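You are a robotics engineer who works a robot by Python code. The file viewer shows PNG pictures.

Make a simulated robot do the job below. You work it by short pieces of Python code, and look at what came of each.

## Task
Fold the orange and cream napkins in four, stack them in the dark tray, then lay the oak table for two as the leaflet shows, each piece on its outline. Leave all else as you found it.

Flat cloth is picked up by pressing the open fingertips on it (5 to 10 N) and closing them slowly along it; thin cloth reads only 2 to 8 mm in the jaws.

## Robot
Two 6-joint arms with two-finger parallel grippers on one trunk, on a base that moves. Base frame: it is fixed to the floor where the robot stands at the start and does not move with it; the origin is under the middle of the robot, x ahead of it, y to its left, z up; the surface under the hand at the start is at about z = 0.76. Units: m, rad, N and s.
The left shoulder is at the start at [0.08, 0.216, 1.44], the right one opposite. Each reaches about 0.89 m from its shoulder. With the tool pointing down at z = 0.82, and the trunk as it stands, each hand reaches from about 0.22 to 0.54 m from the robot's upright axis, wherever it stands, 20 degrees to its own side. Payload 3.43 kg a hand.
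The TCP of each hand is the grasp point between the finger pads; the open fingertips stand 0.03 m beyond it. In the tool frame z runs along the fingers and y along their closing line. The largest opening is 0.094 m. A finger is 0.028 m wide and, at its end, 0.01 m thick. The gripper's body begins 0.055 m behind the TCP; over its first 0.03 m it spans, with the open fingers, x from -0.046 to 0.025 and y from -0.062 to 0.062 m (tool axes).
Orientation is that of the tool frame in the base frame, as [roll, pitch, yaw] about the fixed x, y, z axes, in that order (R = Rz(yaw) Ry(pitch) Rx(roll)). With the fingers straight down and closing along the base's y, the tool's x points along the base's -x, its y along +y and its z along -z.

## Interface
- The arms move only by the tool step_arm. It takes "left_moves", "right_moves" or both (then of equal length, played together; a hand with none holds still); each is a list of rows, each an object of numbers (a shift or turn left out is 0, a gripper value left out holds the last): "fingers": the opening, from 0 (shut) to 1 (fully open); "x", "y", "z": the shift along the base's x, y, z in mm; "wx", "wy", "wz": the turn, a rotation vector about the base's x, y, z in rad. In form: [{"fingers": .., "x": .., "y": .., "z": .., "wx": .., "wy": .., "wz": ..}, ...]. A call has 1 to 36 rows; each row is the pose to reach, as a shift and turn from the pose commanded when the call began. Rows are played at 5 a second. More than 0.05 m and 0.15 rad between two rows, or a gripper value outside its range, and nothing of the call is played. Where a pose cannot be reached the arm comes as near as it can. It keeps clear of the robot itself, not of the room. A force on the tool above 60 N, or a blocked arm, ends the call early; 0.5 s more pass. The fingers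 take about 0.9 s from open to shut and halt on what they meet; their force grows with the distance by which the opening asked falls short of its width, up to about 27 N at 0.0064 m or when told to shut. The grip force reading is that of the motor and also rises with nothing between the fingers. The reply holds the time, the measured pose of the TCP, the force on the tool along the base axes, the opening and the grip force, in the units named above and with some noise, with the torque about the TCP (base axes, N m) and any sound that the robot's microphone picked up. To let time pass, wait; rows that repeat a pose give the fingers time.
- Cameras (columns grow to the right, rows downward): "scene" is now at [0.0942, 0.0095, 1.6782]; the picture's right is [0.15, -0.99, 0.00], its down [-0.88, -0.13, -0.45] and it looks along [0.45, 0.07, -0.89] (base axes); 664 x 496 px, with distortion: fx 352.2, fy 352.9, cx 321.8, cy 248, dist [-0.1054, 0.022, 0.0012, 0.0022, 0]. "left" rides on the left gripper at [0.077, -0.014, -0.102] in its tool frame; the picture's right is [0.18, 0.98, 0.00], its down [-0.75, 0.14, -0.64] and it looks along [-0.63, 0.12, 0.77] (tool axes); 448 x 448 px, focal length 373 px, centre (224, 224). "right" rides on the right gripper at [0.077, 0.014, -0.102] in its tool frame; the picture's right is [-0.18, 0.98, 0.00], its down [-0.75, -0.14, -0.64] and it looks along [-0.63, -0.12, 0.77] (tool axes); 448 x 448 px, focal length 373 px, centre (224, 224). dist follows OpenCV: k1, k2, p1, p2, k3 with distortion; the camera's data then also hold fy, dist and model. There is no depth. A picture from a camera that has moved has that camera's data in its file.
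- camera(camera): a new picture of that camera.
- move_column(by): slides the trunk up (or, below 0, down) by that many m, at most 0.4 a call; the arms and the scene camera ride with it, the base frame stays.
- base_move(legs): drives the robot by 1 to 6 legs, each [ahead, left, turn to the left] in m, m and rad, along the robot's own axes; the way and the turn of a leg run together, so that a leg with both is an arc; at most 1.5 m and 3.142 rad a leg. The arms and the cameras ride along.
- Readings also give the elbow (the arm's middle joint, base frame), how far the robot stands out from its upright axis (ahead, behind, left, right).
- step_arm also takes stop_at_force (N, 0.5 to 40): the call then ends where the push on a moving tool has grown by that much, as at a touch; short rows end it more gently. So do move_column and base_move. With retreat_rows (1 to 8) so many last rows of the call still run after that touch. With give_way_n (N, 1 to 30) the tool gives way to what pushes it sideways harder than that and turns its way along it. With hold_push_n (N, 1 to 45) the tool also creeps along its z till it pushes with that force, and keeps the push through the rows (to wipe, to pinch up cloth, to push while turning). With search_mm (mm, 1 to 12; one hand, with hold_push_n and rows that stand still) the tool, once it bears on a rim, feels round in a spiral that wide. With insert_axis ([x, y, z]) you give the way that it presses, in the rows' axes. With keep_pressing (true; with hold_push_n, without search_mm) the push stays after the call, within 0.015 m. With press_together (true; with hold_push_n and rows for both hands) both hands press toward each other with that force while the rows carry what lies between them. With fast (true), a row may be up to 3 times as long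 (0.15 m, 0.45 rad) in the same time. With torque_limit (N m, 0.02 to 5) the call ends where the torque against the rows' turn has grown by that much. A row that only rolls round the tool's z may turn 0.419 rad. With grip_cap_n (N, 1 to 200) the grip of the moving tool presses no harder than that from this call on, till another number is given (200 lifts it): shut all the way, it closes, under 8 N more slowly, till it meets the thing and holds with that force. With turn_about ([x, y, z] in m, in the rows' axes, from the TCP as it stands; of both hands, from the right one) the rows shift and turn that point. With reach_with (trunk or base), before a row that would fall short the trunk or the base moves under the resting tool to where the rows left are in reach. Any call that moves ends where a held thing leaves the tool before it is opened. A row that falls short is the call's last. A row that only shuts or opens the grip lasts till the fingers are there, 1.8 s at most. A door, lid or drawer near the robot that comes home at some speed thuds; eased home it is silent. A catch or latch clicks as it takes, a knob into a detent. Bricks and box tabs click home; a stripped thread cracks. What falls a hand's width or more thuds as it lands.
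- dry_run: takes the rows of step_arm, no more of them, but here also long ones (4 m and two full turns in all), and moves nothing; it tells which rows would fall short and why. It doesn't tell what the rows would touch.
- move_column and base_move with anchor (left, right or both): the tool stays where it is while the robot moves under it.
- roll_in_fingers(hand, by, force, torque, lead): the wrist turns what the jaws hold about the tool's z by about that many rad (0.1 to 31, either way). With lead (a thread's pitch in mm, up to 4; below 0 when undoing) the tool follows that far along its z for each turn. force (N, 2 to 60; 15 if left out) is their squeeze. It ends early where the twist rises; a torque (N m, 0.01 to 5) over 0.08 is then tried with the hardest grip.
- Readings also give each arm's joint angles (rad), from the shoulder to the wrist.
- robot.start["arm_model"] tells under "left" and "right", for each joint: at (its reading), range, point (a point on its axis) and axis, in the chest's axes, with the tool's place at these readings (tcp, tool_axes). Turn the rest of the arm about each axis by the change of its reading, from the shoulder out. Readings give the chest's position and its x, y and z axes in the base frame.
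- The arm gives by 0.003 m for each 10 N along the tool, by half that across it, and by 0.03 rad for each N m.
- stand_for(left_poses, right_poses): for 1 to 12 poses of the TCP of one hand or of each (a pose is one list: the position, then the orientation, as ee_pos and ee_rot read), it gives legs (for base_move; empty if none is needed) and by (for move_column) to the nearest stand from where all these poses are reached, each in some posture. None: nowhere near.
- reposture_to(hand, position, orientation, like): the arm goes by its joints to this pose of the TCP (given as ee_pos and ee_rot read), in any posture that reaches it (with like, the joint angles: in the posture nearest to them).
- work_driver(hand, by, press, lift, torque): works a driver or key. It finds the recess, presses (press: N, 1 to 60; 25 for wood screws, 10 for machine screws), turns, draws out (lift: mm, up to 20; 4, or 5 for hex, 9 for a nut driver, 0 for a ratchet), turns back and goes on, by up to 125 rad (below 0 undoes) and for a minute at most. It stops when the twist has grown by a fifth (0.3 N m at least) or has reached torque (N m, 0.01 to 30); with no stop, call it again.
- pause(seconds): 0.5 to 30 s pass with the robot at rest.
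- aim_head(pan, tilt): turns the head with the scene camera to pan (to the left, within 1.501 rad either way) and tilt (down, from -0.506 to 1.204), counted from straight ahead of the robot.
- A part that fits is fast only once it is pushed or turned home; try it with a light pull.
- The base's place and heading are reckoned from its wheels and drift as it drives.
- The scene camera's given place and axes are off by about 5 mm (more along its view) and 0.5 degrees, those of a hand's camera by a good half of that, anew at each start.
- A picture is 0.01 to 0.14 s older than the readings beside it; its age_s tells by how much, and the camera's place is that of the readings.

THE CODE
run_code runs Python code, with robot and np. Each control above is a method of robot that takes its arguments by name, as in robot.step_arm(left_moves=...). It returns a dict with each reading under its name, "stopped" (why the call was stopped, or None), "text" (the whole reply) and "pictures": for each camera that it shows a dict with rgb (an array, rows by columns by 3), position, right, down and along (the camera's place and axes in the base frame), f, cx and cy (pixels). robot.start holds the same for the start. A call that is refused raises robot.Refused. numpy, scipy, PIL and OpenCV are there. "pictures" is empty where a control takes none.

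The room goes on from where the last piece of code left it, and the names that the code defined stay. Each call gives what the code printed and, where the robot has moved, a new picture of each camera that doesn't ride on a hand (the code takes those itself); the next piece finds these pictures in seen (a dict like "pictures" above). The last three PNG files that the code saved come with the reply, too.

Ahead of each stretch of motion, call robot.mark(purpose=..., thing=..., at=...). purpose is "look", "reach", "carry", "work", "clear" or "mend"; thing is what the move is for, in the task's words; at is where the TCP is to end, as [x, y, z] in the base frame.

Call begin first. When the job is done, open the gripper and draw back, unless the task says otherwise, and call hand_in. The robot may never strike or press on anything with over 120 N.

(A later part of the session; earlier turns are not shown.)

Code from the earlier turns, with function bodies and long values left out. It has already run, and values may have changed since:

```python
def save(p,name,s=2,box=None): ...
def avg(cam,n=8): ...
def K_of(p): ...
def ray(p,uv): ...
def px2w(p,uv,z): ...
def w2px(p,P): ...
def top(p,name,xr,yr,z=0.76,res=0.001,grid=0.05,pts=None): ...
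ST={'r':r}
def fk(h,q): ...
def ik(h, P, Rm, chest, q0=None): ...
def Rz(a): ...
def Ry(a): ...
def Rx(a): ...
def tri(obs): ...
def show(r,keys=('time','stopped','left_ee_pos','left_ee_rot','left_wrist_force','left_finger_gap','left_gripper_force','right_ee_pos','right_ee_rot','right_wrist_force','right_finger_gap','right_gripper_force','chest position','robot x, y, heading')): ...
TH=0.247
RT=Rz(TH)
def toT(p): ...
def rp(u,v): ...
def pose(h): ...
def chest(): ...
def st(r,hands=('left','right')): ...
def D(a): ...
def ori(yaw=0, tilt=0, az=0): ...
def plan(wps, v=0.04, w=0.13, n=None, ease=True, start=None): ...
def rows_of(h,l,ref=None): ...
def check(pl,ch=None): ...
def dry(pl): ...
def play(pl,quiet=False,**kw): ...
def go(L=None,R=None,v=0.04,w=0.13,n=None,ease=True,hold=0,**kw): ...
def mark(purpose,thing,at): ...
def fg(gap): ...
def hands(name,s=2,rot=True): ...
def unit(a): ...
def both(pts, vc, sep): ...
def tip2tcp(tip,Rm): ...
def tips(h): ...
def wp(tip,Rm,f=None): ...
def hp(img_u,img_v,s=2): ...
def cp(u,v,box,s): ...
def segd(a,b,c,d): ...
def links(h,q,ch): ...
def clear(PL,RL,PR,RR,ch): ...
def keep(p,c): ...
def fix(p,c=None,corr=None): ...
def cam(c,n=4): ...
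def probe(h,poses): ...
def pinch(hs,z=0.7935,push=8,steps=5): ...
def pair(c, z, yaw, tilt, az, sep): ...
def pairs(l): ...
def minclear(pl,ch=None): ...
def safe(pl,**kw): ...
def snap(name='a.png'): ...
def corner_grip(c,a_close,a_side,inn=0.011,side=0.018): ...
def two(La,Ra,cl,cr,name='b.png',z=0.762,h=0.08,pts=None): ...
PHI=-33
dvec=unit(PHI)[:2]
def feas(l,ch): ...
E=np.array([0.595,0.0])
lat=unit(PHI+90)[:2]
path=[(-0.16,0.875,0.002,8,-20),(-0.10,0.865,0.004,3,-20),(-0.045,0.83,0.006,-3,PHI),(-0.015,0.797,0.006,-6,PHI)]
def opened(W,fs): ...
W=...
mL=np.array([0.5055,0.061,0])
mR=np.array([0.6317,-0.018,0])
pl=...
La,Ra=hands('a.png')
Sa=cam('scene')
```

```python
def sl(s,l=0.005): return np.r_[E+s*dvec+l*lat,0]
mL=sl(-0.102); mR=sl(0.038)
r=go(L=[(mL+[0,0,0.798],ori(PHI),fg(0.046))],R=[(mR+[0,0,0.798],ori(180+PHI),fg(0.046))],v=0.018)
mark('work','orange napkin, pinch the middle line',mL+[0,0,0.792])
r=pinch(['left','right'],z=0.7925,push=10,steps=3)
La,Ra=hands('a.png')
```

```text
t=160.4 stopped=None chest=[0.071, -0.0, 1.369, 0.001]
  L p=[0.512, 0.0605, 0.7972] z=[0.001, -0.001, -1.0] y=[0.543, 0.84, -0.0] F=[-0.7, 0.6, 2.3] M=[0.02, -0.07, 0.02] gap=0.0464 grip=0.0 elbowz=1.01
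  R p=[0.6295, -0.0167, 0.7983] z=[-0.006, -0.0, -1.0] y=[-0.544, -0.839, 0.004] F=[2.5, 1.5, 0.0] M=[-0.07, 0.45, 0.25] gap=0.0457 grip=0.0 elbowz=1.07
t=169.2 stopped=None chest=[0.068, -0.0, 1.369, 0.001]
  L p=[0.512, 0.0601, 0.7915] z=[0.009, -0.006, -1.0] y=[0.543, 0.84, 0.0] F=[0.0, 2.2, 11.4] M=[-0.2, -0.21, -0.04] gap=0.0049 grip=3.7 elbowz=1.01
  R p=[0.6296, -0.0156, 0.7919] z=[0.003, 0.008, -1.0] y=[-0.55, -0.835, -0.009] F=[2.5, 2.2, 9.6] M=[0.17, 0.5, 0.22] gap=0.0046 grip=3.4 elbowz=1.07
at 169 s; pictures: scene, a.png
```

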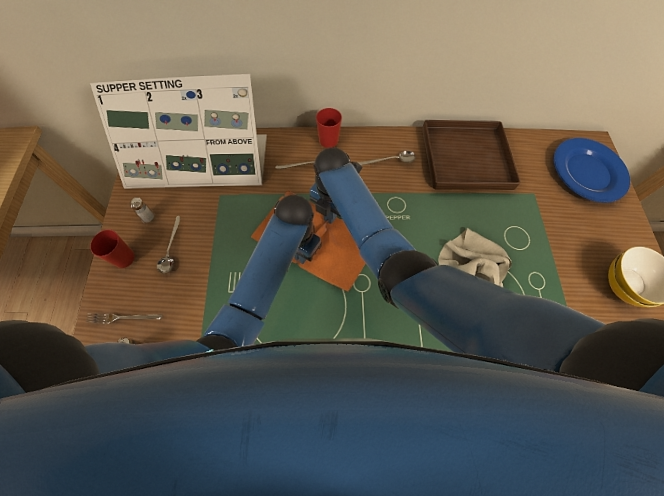

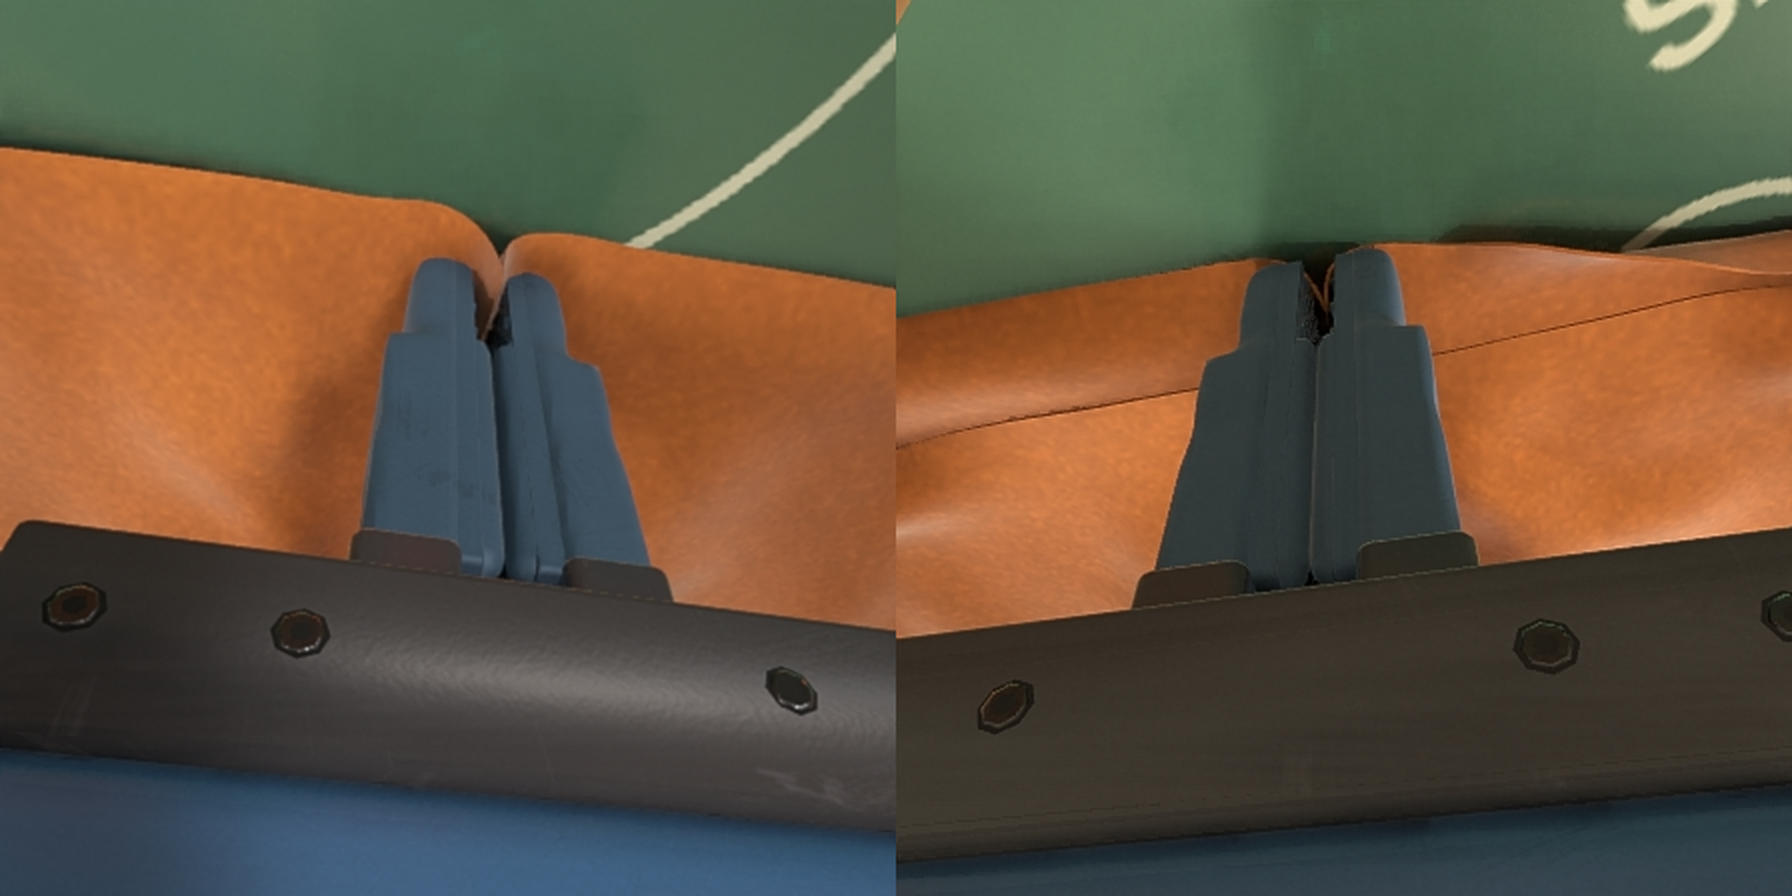

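```python
cm=(tips('left')+tips('right'))/2; SEP=np.linalg.norm(tips('left')-tips('right')); print(cm,SEP)
YW=PHI+90
pl=plan(pairs([(cm[:2],0.768,YW,0,0,SEP),(cm[:2],0.865,YW,4,0,SEP)]),v=0.014)
pl={h:[(*pose(h),0)]*2+l for h,l in pl.items()}
mark('work','orange napkin, second fold',pl['left'][-1][0])
r=safe(pl)
La,Ra=hands('a.png'); Sa=cam('scene'); save(Sa,'b.png',6,(220,130,420,320))
```

```text
[0.57100508 0.0223028  0.76170149] 0.13945010288532567
t=171.8 stopped=None chest=[0.071, -0.0, 1.369, 0.001]
  L p=[0.5103, 0.0608, 0.8903] z=[0.059, 0.005, -0.998] y=[0.543, 0.839, 0.037] F=[0.3, -0.1, -0.3] M=[0.06, 0.05, -0.19] gap=0.0023 grip=26.6 elbowz=1.01
  R p=[0.6275, -0.0167, 0.8893] z=[0.063, -0.009, -0.998] y=[-0.536, -0.844, -0.027] F=[0.9, 1.1, -2.0] M=[0.06, 0.14, -0.08] gap=0.0022 grip=27.0 elbowz=1.06
at 172 s; pictures: scene, a.png, b.png
```

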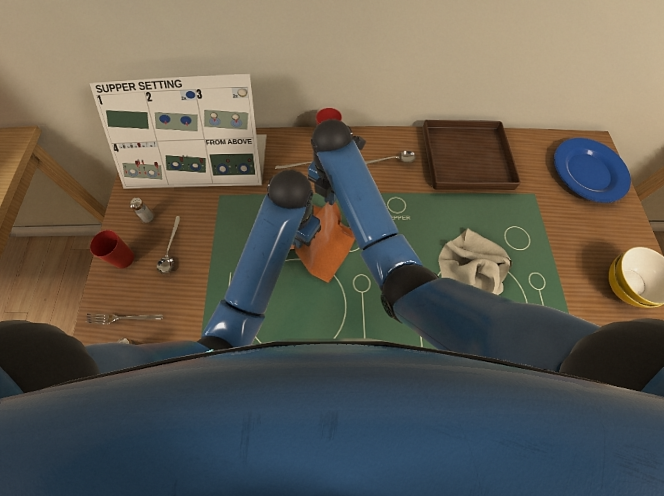

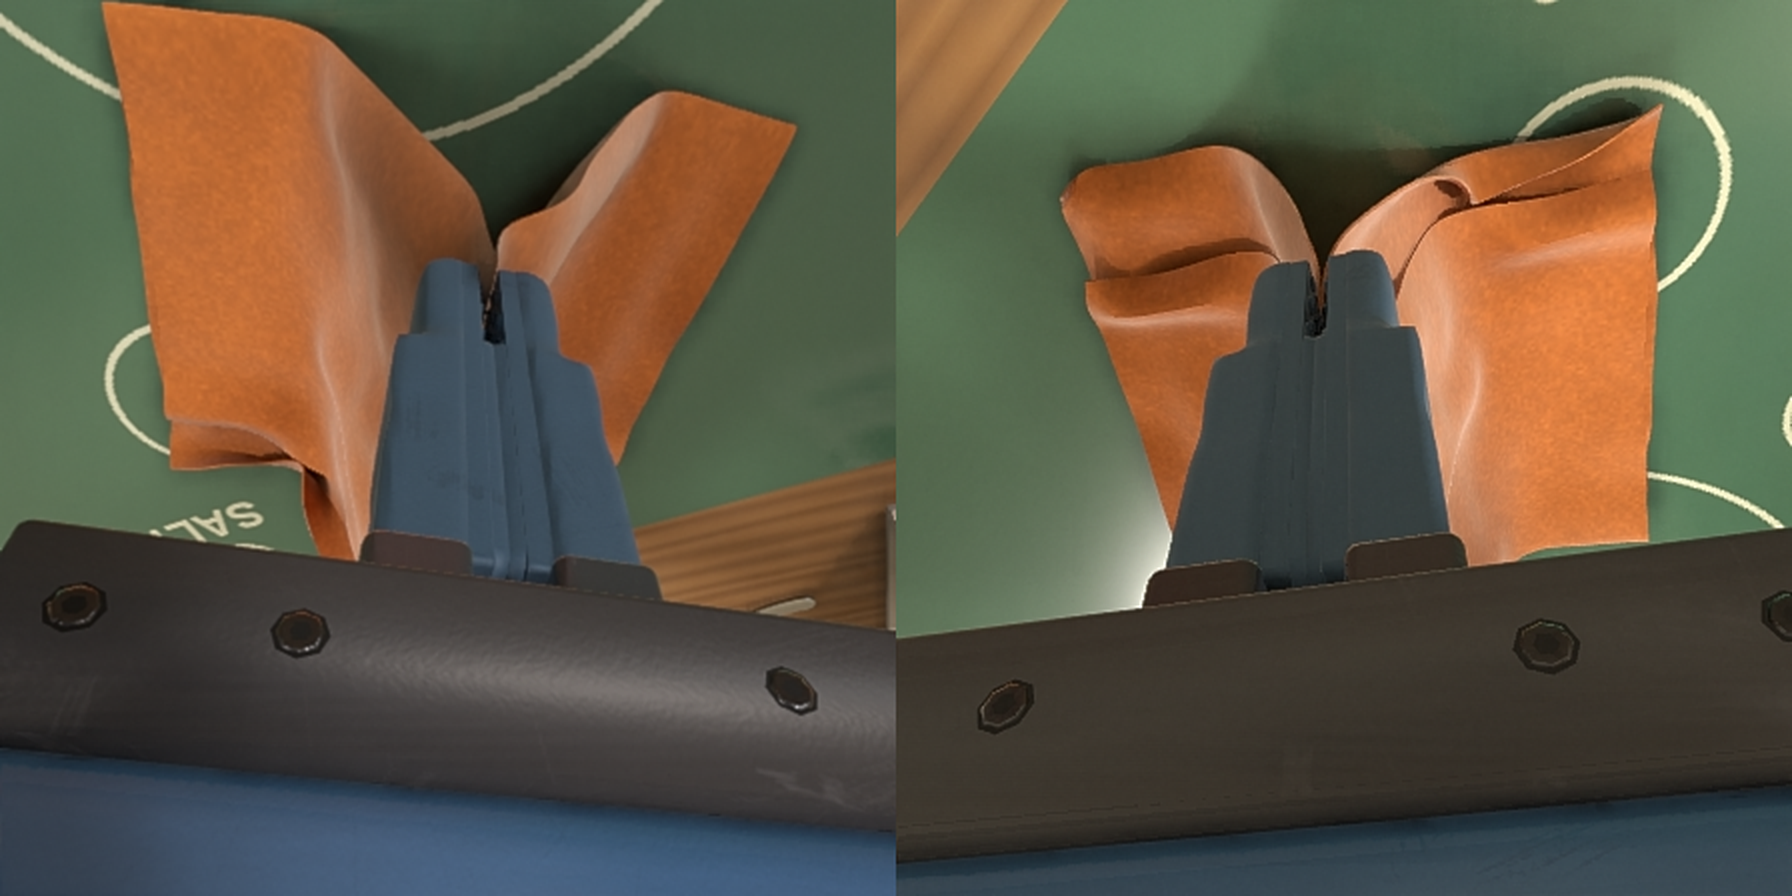

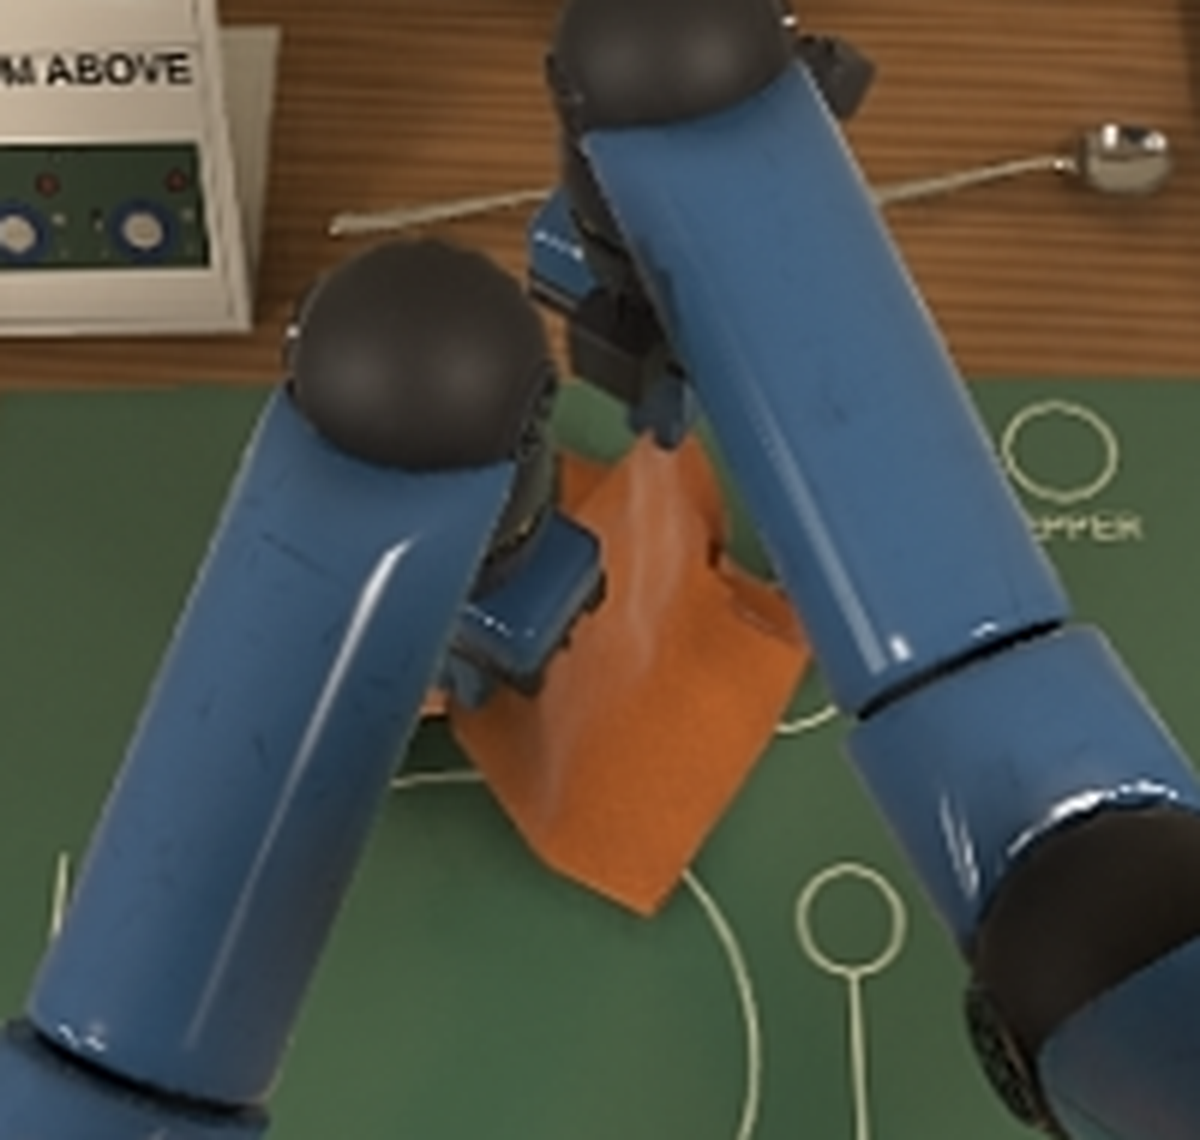

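```python
pl=plan(pairs([((0.575,0.02),0.93,YW-5,14,0,SEP),((0.60,0.0),0.995,0,30,0,SEP)]),v=0.018,w=0.1); minclear(pl)
mark('carry','orange napkin, to the dark tray',[0.78,-0.365,0.97])
r=safe(pl)
La,Ra=snap(); Sa=cam('scene',1); save(Sa,'b.png',6,(220,100,420,290))
```

```text
clear [0.115, 0.117, 0.118, 0.12, 0.121, 0.122, 0.123, 0.124, 0.124, 0.125, 0.126, 0.128, 0.131, 0.137, 0.139]
t=175.5 stopped=None chest=[0.071, -0.001, 1.369, 0.001]
  L p=[0.5851, 0.069, 1.0204] z=[0.497, -0.002, -0.868] y=[0.868, 0.0, 0.497] F=[-2.4, -0.5, 0.9] M=[-0.1, -0.25, 0.14] gap=0.0022 grip=27.4 elbowz=1.02
  R p=[0.5847, -0.07, 1.0208] z=[0.498, 0.001, -0.867] y=[-0.867, 0.003, -0.498] F=[2.7, 1.2, -1.1] M=[-0.11, 0.51, 0.16] gap=0.0022 grip=27.4 elbowz=1.02
at 176 s; pictures: scene, a.png, b.png
```

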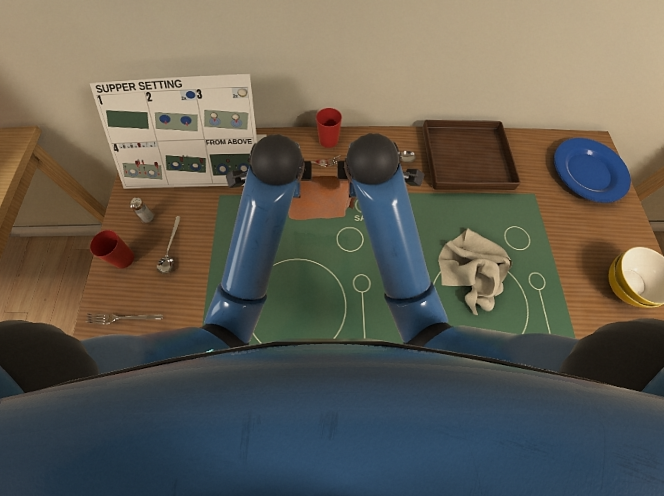

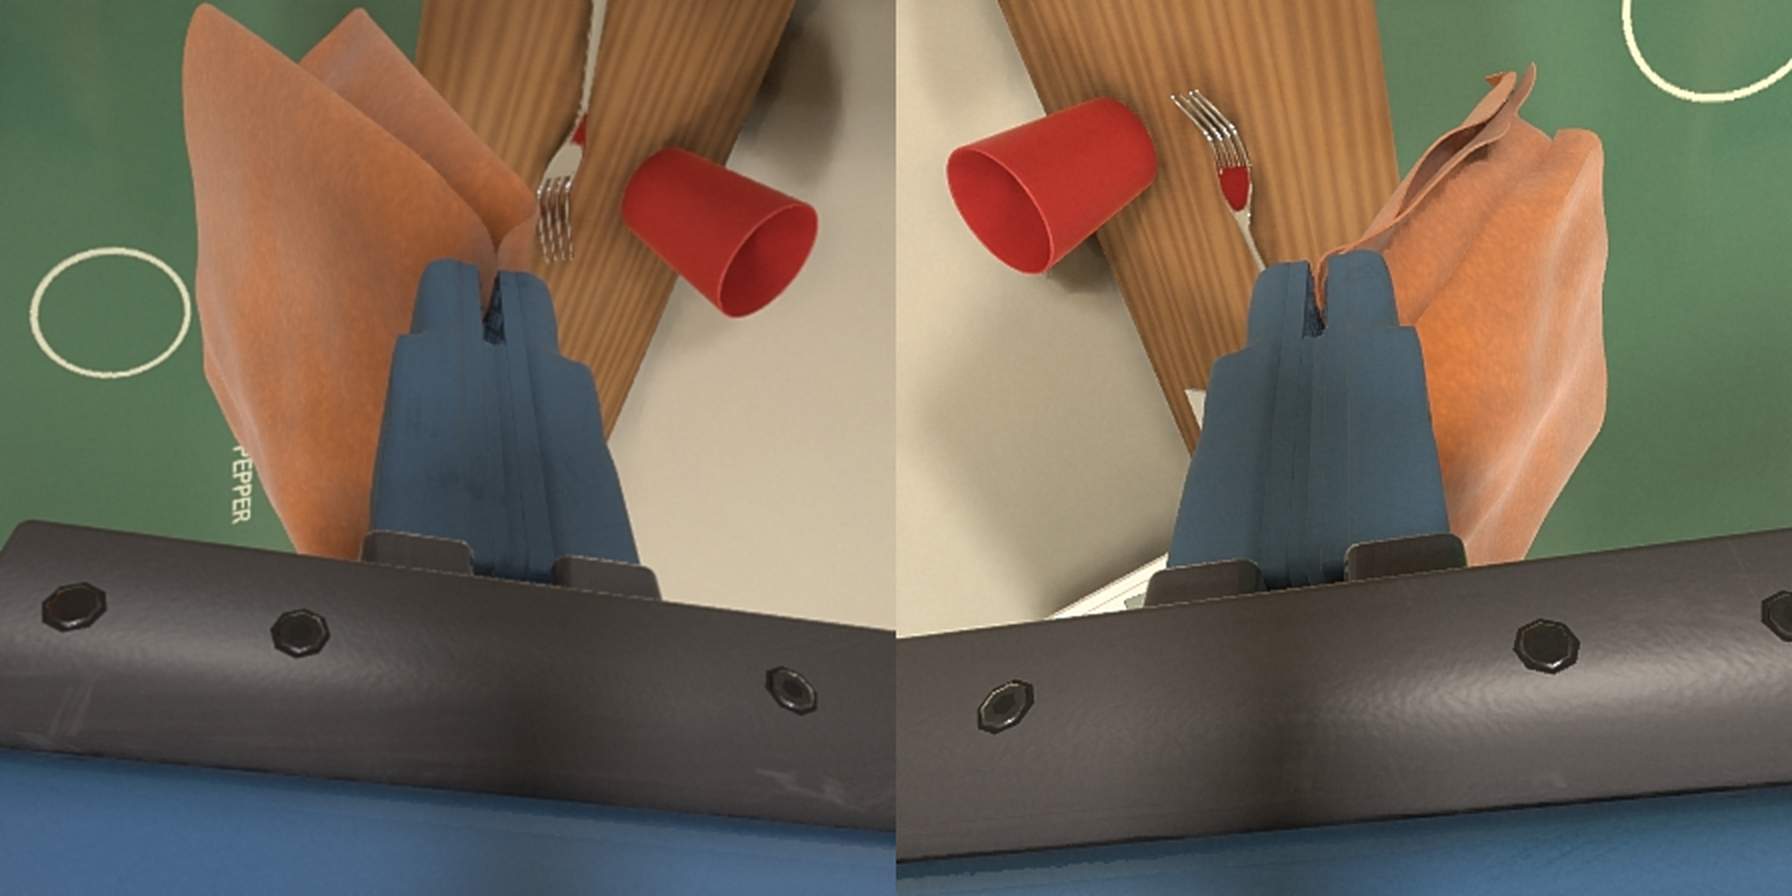

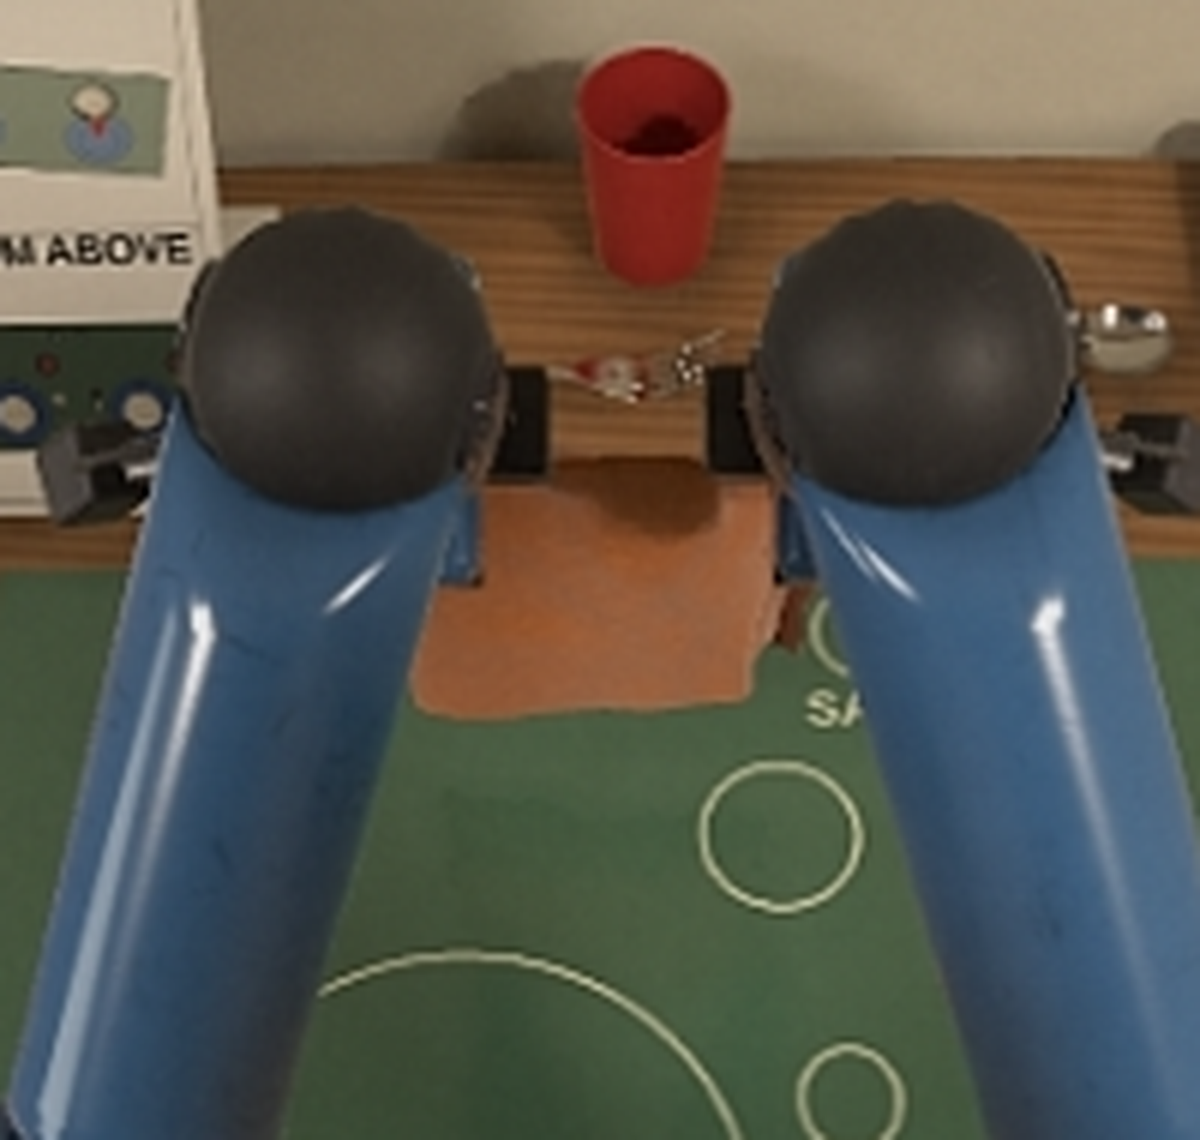

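```python
r=robot.base_move(legs=[[0.025,-0.437,0]]); st(r)
Sa=cam('scene'); La,Ra=snap(); top(Sa,'b.png',(0.3,1.0),(-0.95,0.0),z=0.762,res=0.0007)
for cz in (1.25,1.22):
    ch=(chest()[0],chest()[1],cz,0); print(cz)
    feas([((0.69,ch[1]),0.925,0,35,0,SEP),((0.78,ch[1]),0.90,0,35,0,SEP),((0.86,ch[1]),0.84,0,33,0,SEP),((0.905,ch[1]),0.785,0,32,0,SEP),((0.925,ch[1]),0.785,0,36,0,SEP)],ch)
```

```text
t=179.0 stopped=None chest=[0.091, -0.433, 1.369, -0.009]
  L p=[0.6057, -0.3641, 1.0204] z=[0.497, -0.002, -0.868] y=[0.868, -0.004, 0.497] F=[-1.6, -0.4, 1.8] M=[-0.02, 0.07, 0.14] gap=0.0022 grip=27.1 elbowz=1.02
  R p=[0.6049, -0.5035, 1.021] z=[0.498, -0.0, -0.867] y=[-0.867, 0.005, -0.498] F=[1.1, 1.6, 0.1] M=[-0.28, 0.41, 0.05] gap=0.0022 grip=26.9 elbowz=1.02
1.25
[ 0.69  -0.433] (0.925, 0, 35, 0) [(np.float64(0.0), [2.0, -1.76]), (np.float64(0.0), [2.0, -1.76])]
[ 0.78  -0.433] (0.9, 0, 35, 0) [(np.float64(0.0), [1.63, -1.55]), (np.float64(0.0), [1.63, -1.55])]
[ 0.86  -0.433] (0.84, 0, 33, 0) [(np.float64(0.0), [1.1, -1.25]), (np.float64(0.0), [1.1, -1.25])]
[ 0.905 -0.433] (0.785, 0, 32, 0) [(np.float64(0.0), [0.4, -0.84]), (np.float64(0.0), [0.39, -0.84])]
[ 0.925 -0.433] (0.785, 0, 36, 0) [(np.float64(0.0058), [0.22, -0.66]), (np.float64(0.0059), [0.22, -0.66])]
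1.22
[ 0.69  -0.433] (0.925, 0, 35, 0) [(np.float64(0.0), [2.03, -1.84]), (np.float64(0.0), [2.03, -1.84])]
[ 0.78  -0.433] (0.9, 0, 35, 0) [(np.float64(0.0), [1.67, -1.63]), (np.float64(0.0), [1.67, -1.63])]
[ 0.86  -0.433] (0.84, 0, 33, 0) [(np.float64(0.0), [1.17, -1.33]), (np.float64(0.0), [1.17, -1.33])]
[ 0.905 -0.433] (0.785, 0, 32, 0) [(np.float64(0.0), [0.62, -1.0]), (np.float64(0.0), [0.62, -1.0])]
[ 0.925 -0.433] (0.785, 0, 36, 0) [(np.float64(0.0), [0.45, -0.84]), (np.float64(0.0), [0.45, -0.84])]
at 179 s; pictures: scene, a.png, b.png
```

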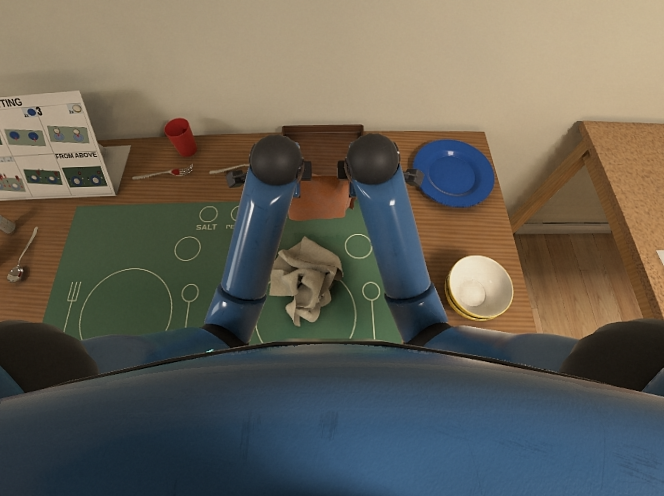

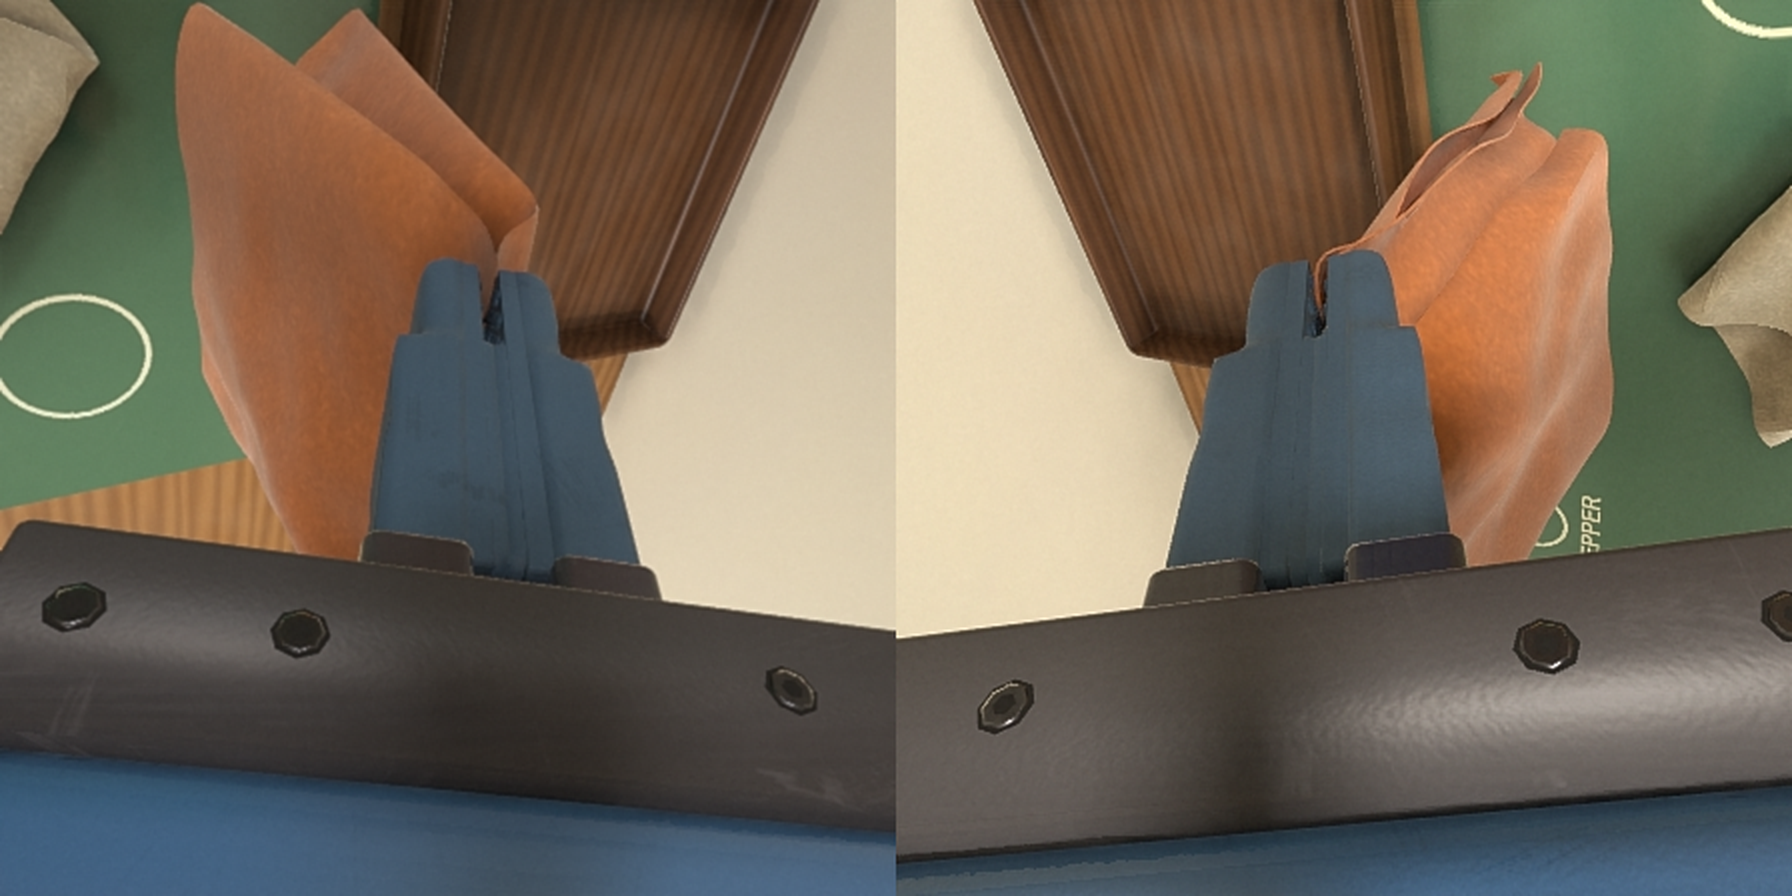

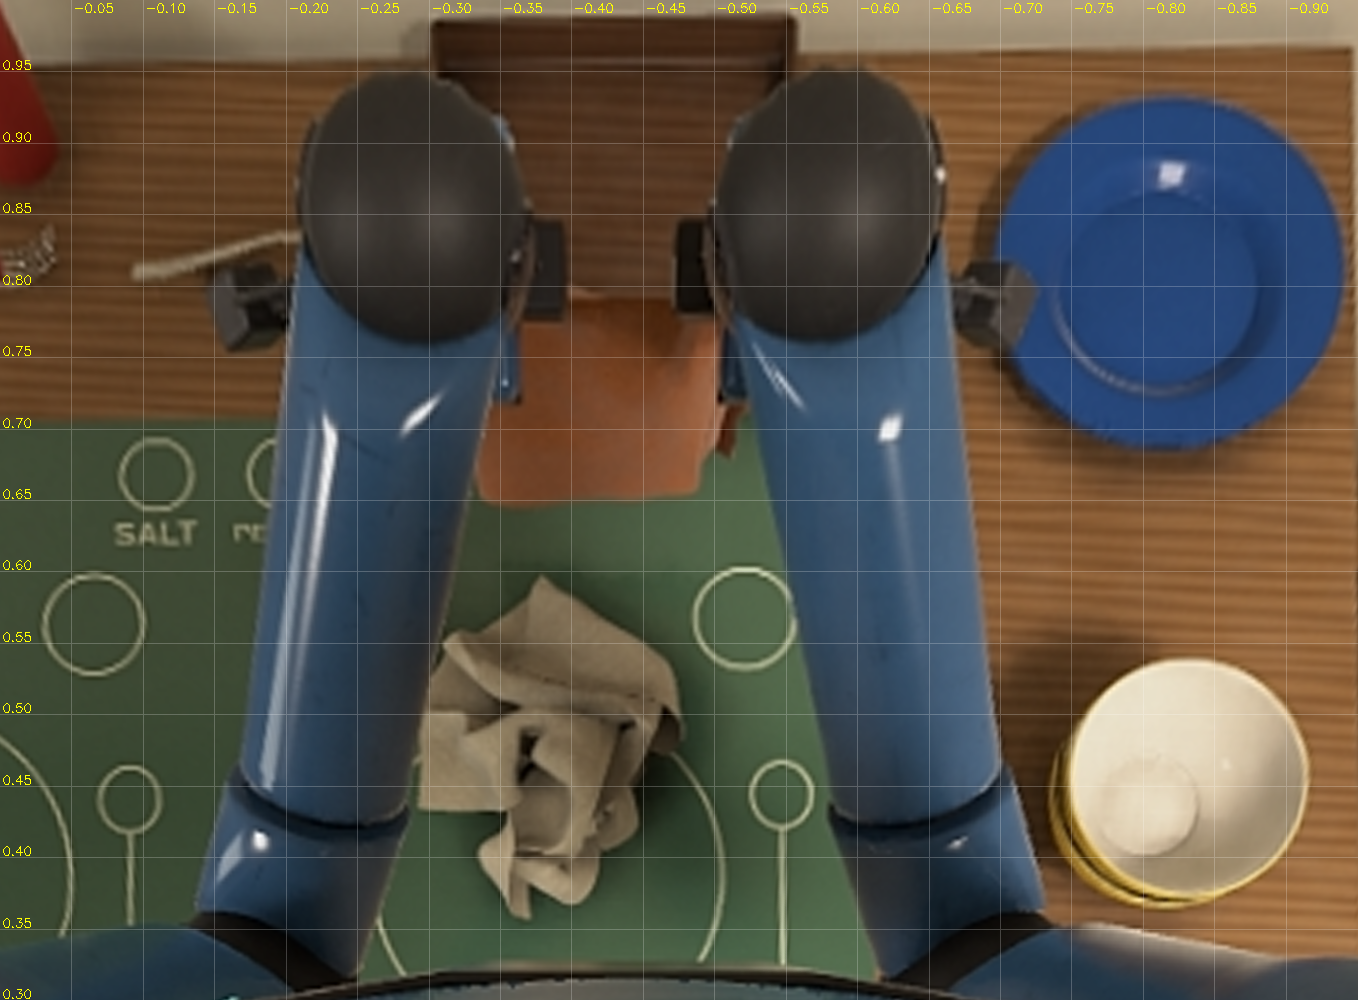

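```python
def chest():
    r=ST['r']; c=RT.T@np.array(r['chest position']); ax=np.array(r['chest axes'])
    return (c[0],c[1],c[2],np.arctan2(ax[0][1],ax[0][0])-TH)
print(chest())
VT=-0.43
mark('carry','orange napkin, into the dark tray',[0.885,VT+0.07,0.81])
r=safe(plan(pairs([((0.672,VT),0.925,0,35,0,SEP)]),v=0.02),quiet=True)
r=robot.move_column(by=-0.15,anchor='both'); st(r)
pl=plan(pairs([((0.74,VT),0.91,0,35,0,SEP),((0.80,VT),0.877,0,34,0,SEP),((0.86,VT),0.83,0,32,0,SEP),((0.897,VT),0.792,0,30,0,SEP)]),v=0.016)
r=safe(pl)
La,Ra=hands('a.png'); Sa=cam('scene'); top(Sa,'b.png',(0.66,1.0),(-0.6,-0.26),z=0.77,res=0.0004,grid=0.02)
```

```text
(np.float64(0.09070740166203191), np.float64(-0.4325039852807403), np.float64(1.3691), np.float64(-0.007308699679634795))
t=183.9 stopped=None chest=[0.091, -0.431, 1.219, -0.007]
  L p=[0.655, -0.3587, 0.9504] z=[0.573, -0.002, -0.82] y=[0.82, 0.0, 0.573] F=[-0.5, -1.4, 1.9] M=[0.03, 0.21, 0.07] gap=0.0022 grip=27.1 elbowz=0.89
  R p=[0.6549, -0.4985, 0.9504] z=[0.571, -0.006, -0.821] y=[-0.821, 0.001, -0.571] F=[1.8, 1.3, -1.4] M=[-0.16, 0.17, 0.13] gap=0.0022 grip=26.7 elbowz=0.90
t=188.2 stopped=None chest=[0.091, -0.431, 1.219, -0.007]
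  L p=[0.8812, -0.3606, 0.8175] z=[0.503, -0.001, -0.864] y=[0.864, -0.002, 0.503] F=[-2.8, -0.1, 2.5] M=[-0.18, -0.24, -0.04] gap=0.0023 grip=27.2 elbowz=1.02
  R p=[0.8823, -0.4997, 0.8176] z=[0.502, 0.006, -0.865] y=[-0.865, -0.004, -0.502] F=[2.0, 0.5, 0.0] M=[-0.06, 0.27, 0.15] gap=0.0022 grip=27.8 elbowz=1.03
at 188 s; pictures: scene, a.png, b.png
```

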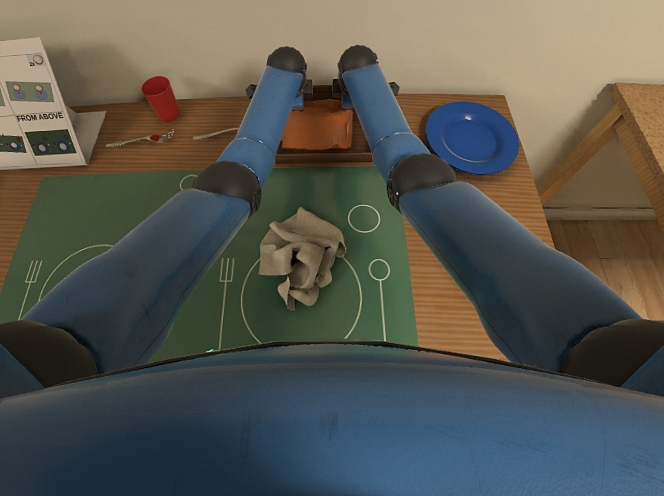

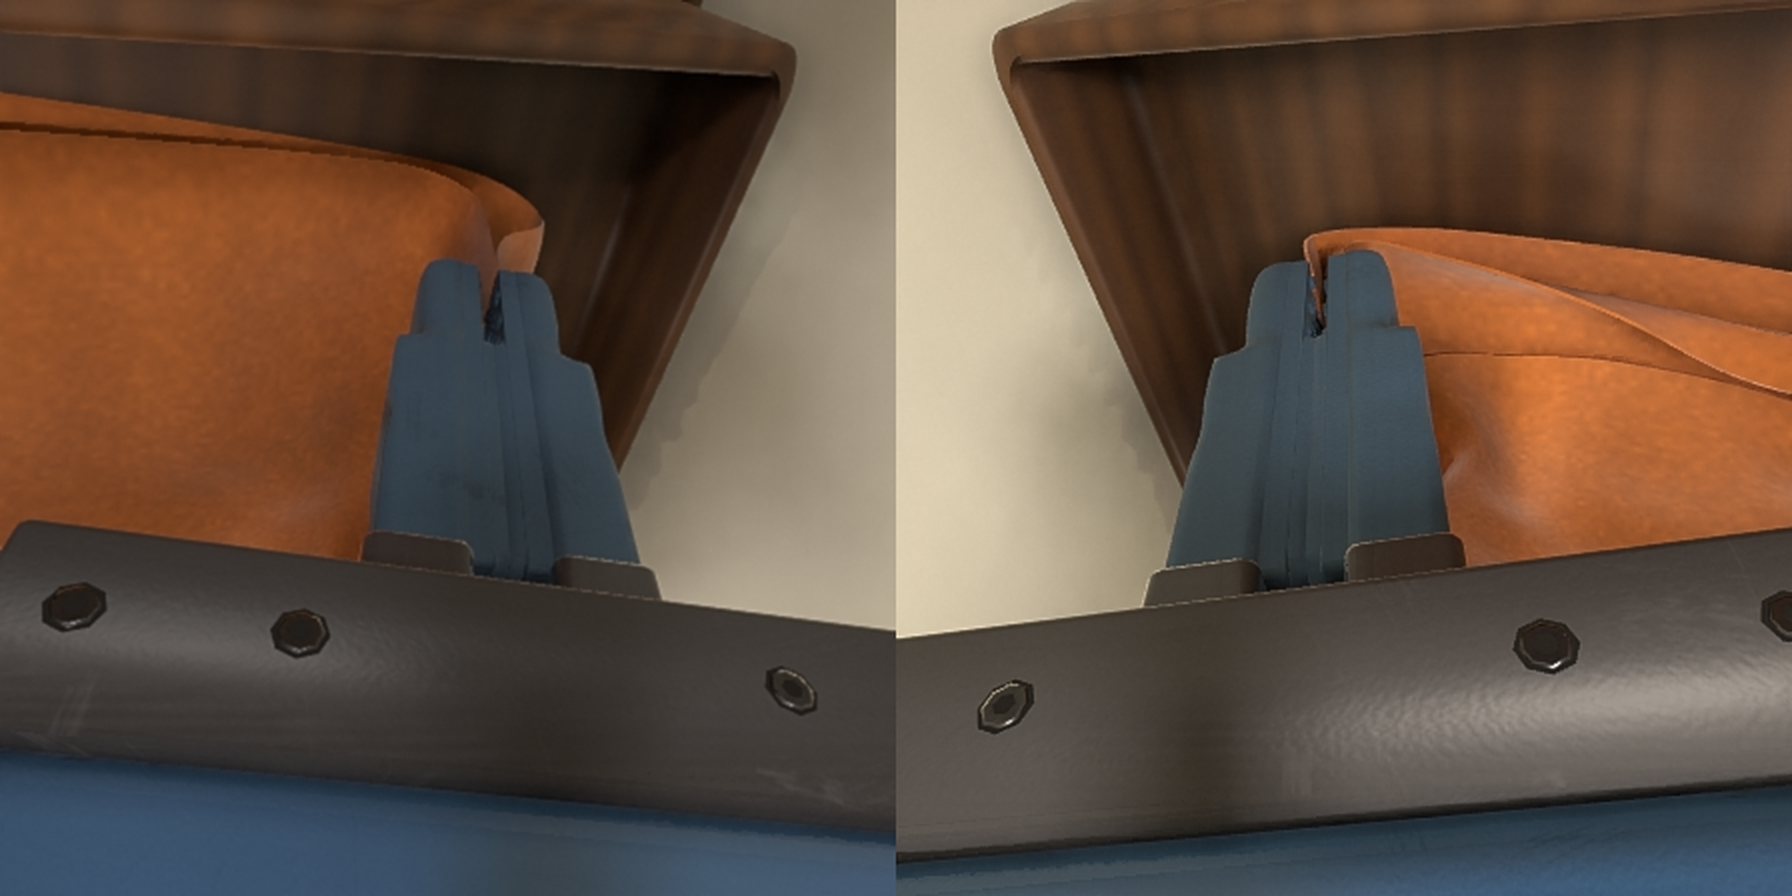

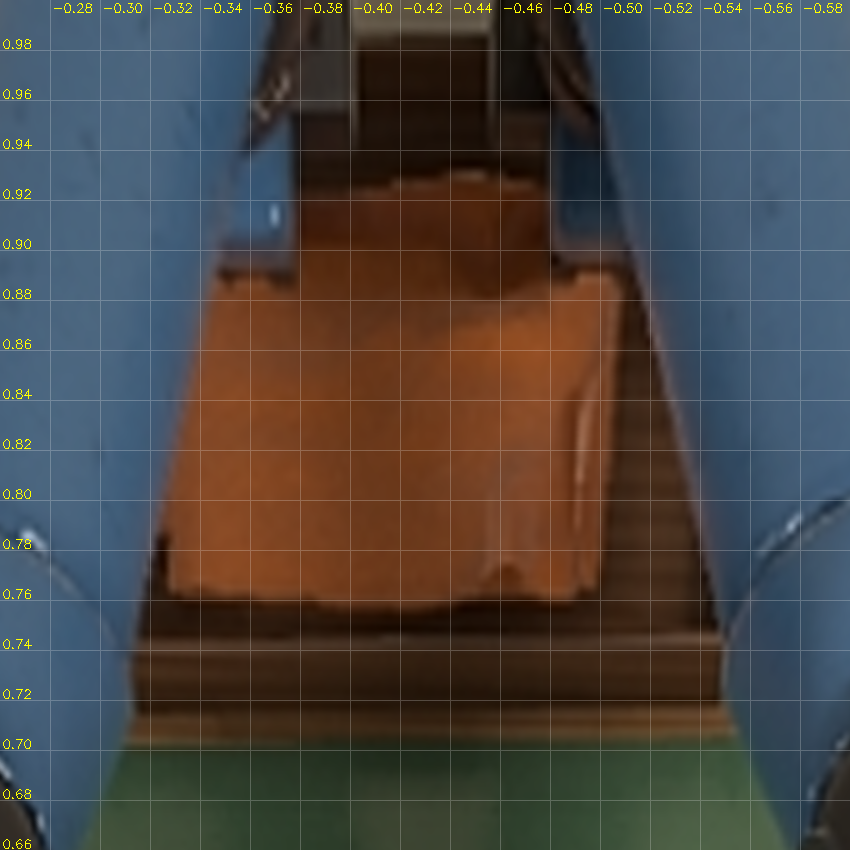

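```python
W=opened(pairs([((0.903,VT-0.003),0.782,0,30,0,SEP),((0.905,VT-0.003),0.784,0,30,0,SEP),((0.915,VT-0.003),0.789,0,32,0,SEP),((0.92,VT-0.003),0.80,0,33,0,SEP),((0.915,VT-0.003),0.825,0,33,0,SEP)]),[0,fg(0.016),fg(0.024),fg(0.026),fg(0.028)])
mark('clear','orange napkin',[0.84,VT+0.1,0.90])
r=safe(plan(W,v=0.005),quiet=True)
r=safe(plan(opened(pairs([((0.85,VT),0.875,0,28,0,0.19)]),[fg(0.045)]),v=0.025))
La,Ra=hands('a.png'); Sa=cam('scene'); top(Sa,'b.png',(0.66,1.0),(-0.6,-0.26),z=0.77,res=0.0004,grid=0.02)
top(Sa,'c.png',(0.32,0.64),(-0.54,-0.22),z=0.775,res=0.0003,grid=0.02)
```

```text
t=192.9 stopped=None chest=[0.091, -0.431, 1.219, -0.007]
  L p=[0.8361, -0.3347, 0.9016] z=[0.473, 0.003, -0.881] y=[0.881, -0.005, 0.473] F=[-0.7, -0.4, 1.1] M=[0.2, 0.06, 0.11] gap=0.0433 grip=0.1 elbowz=0.98
  R p=[0.8353, -0.5247, 0.9009] z=[0.467, -0.0, -0.884] y=[-0.884, -0.003, -0.467] F=[1.4, 0.9, -2.5] M=[0.08, 0.2, 0.07] gap=0.0462 grip=0.0 elbowz=0.98
at 193 s; pictures: scene, a.png, b.png, c.png
```

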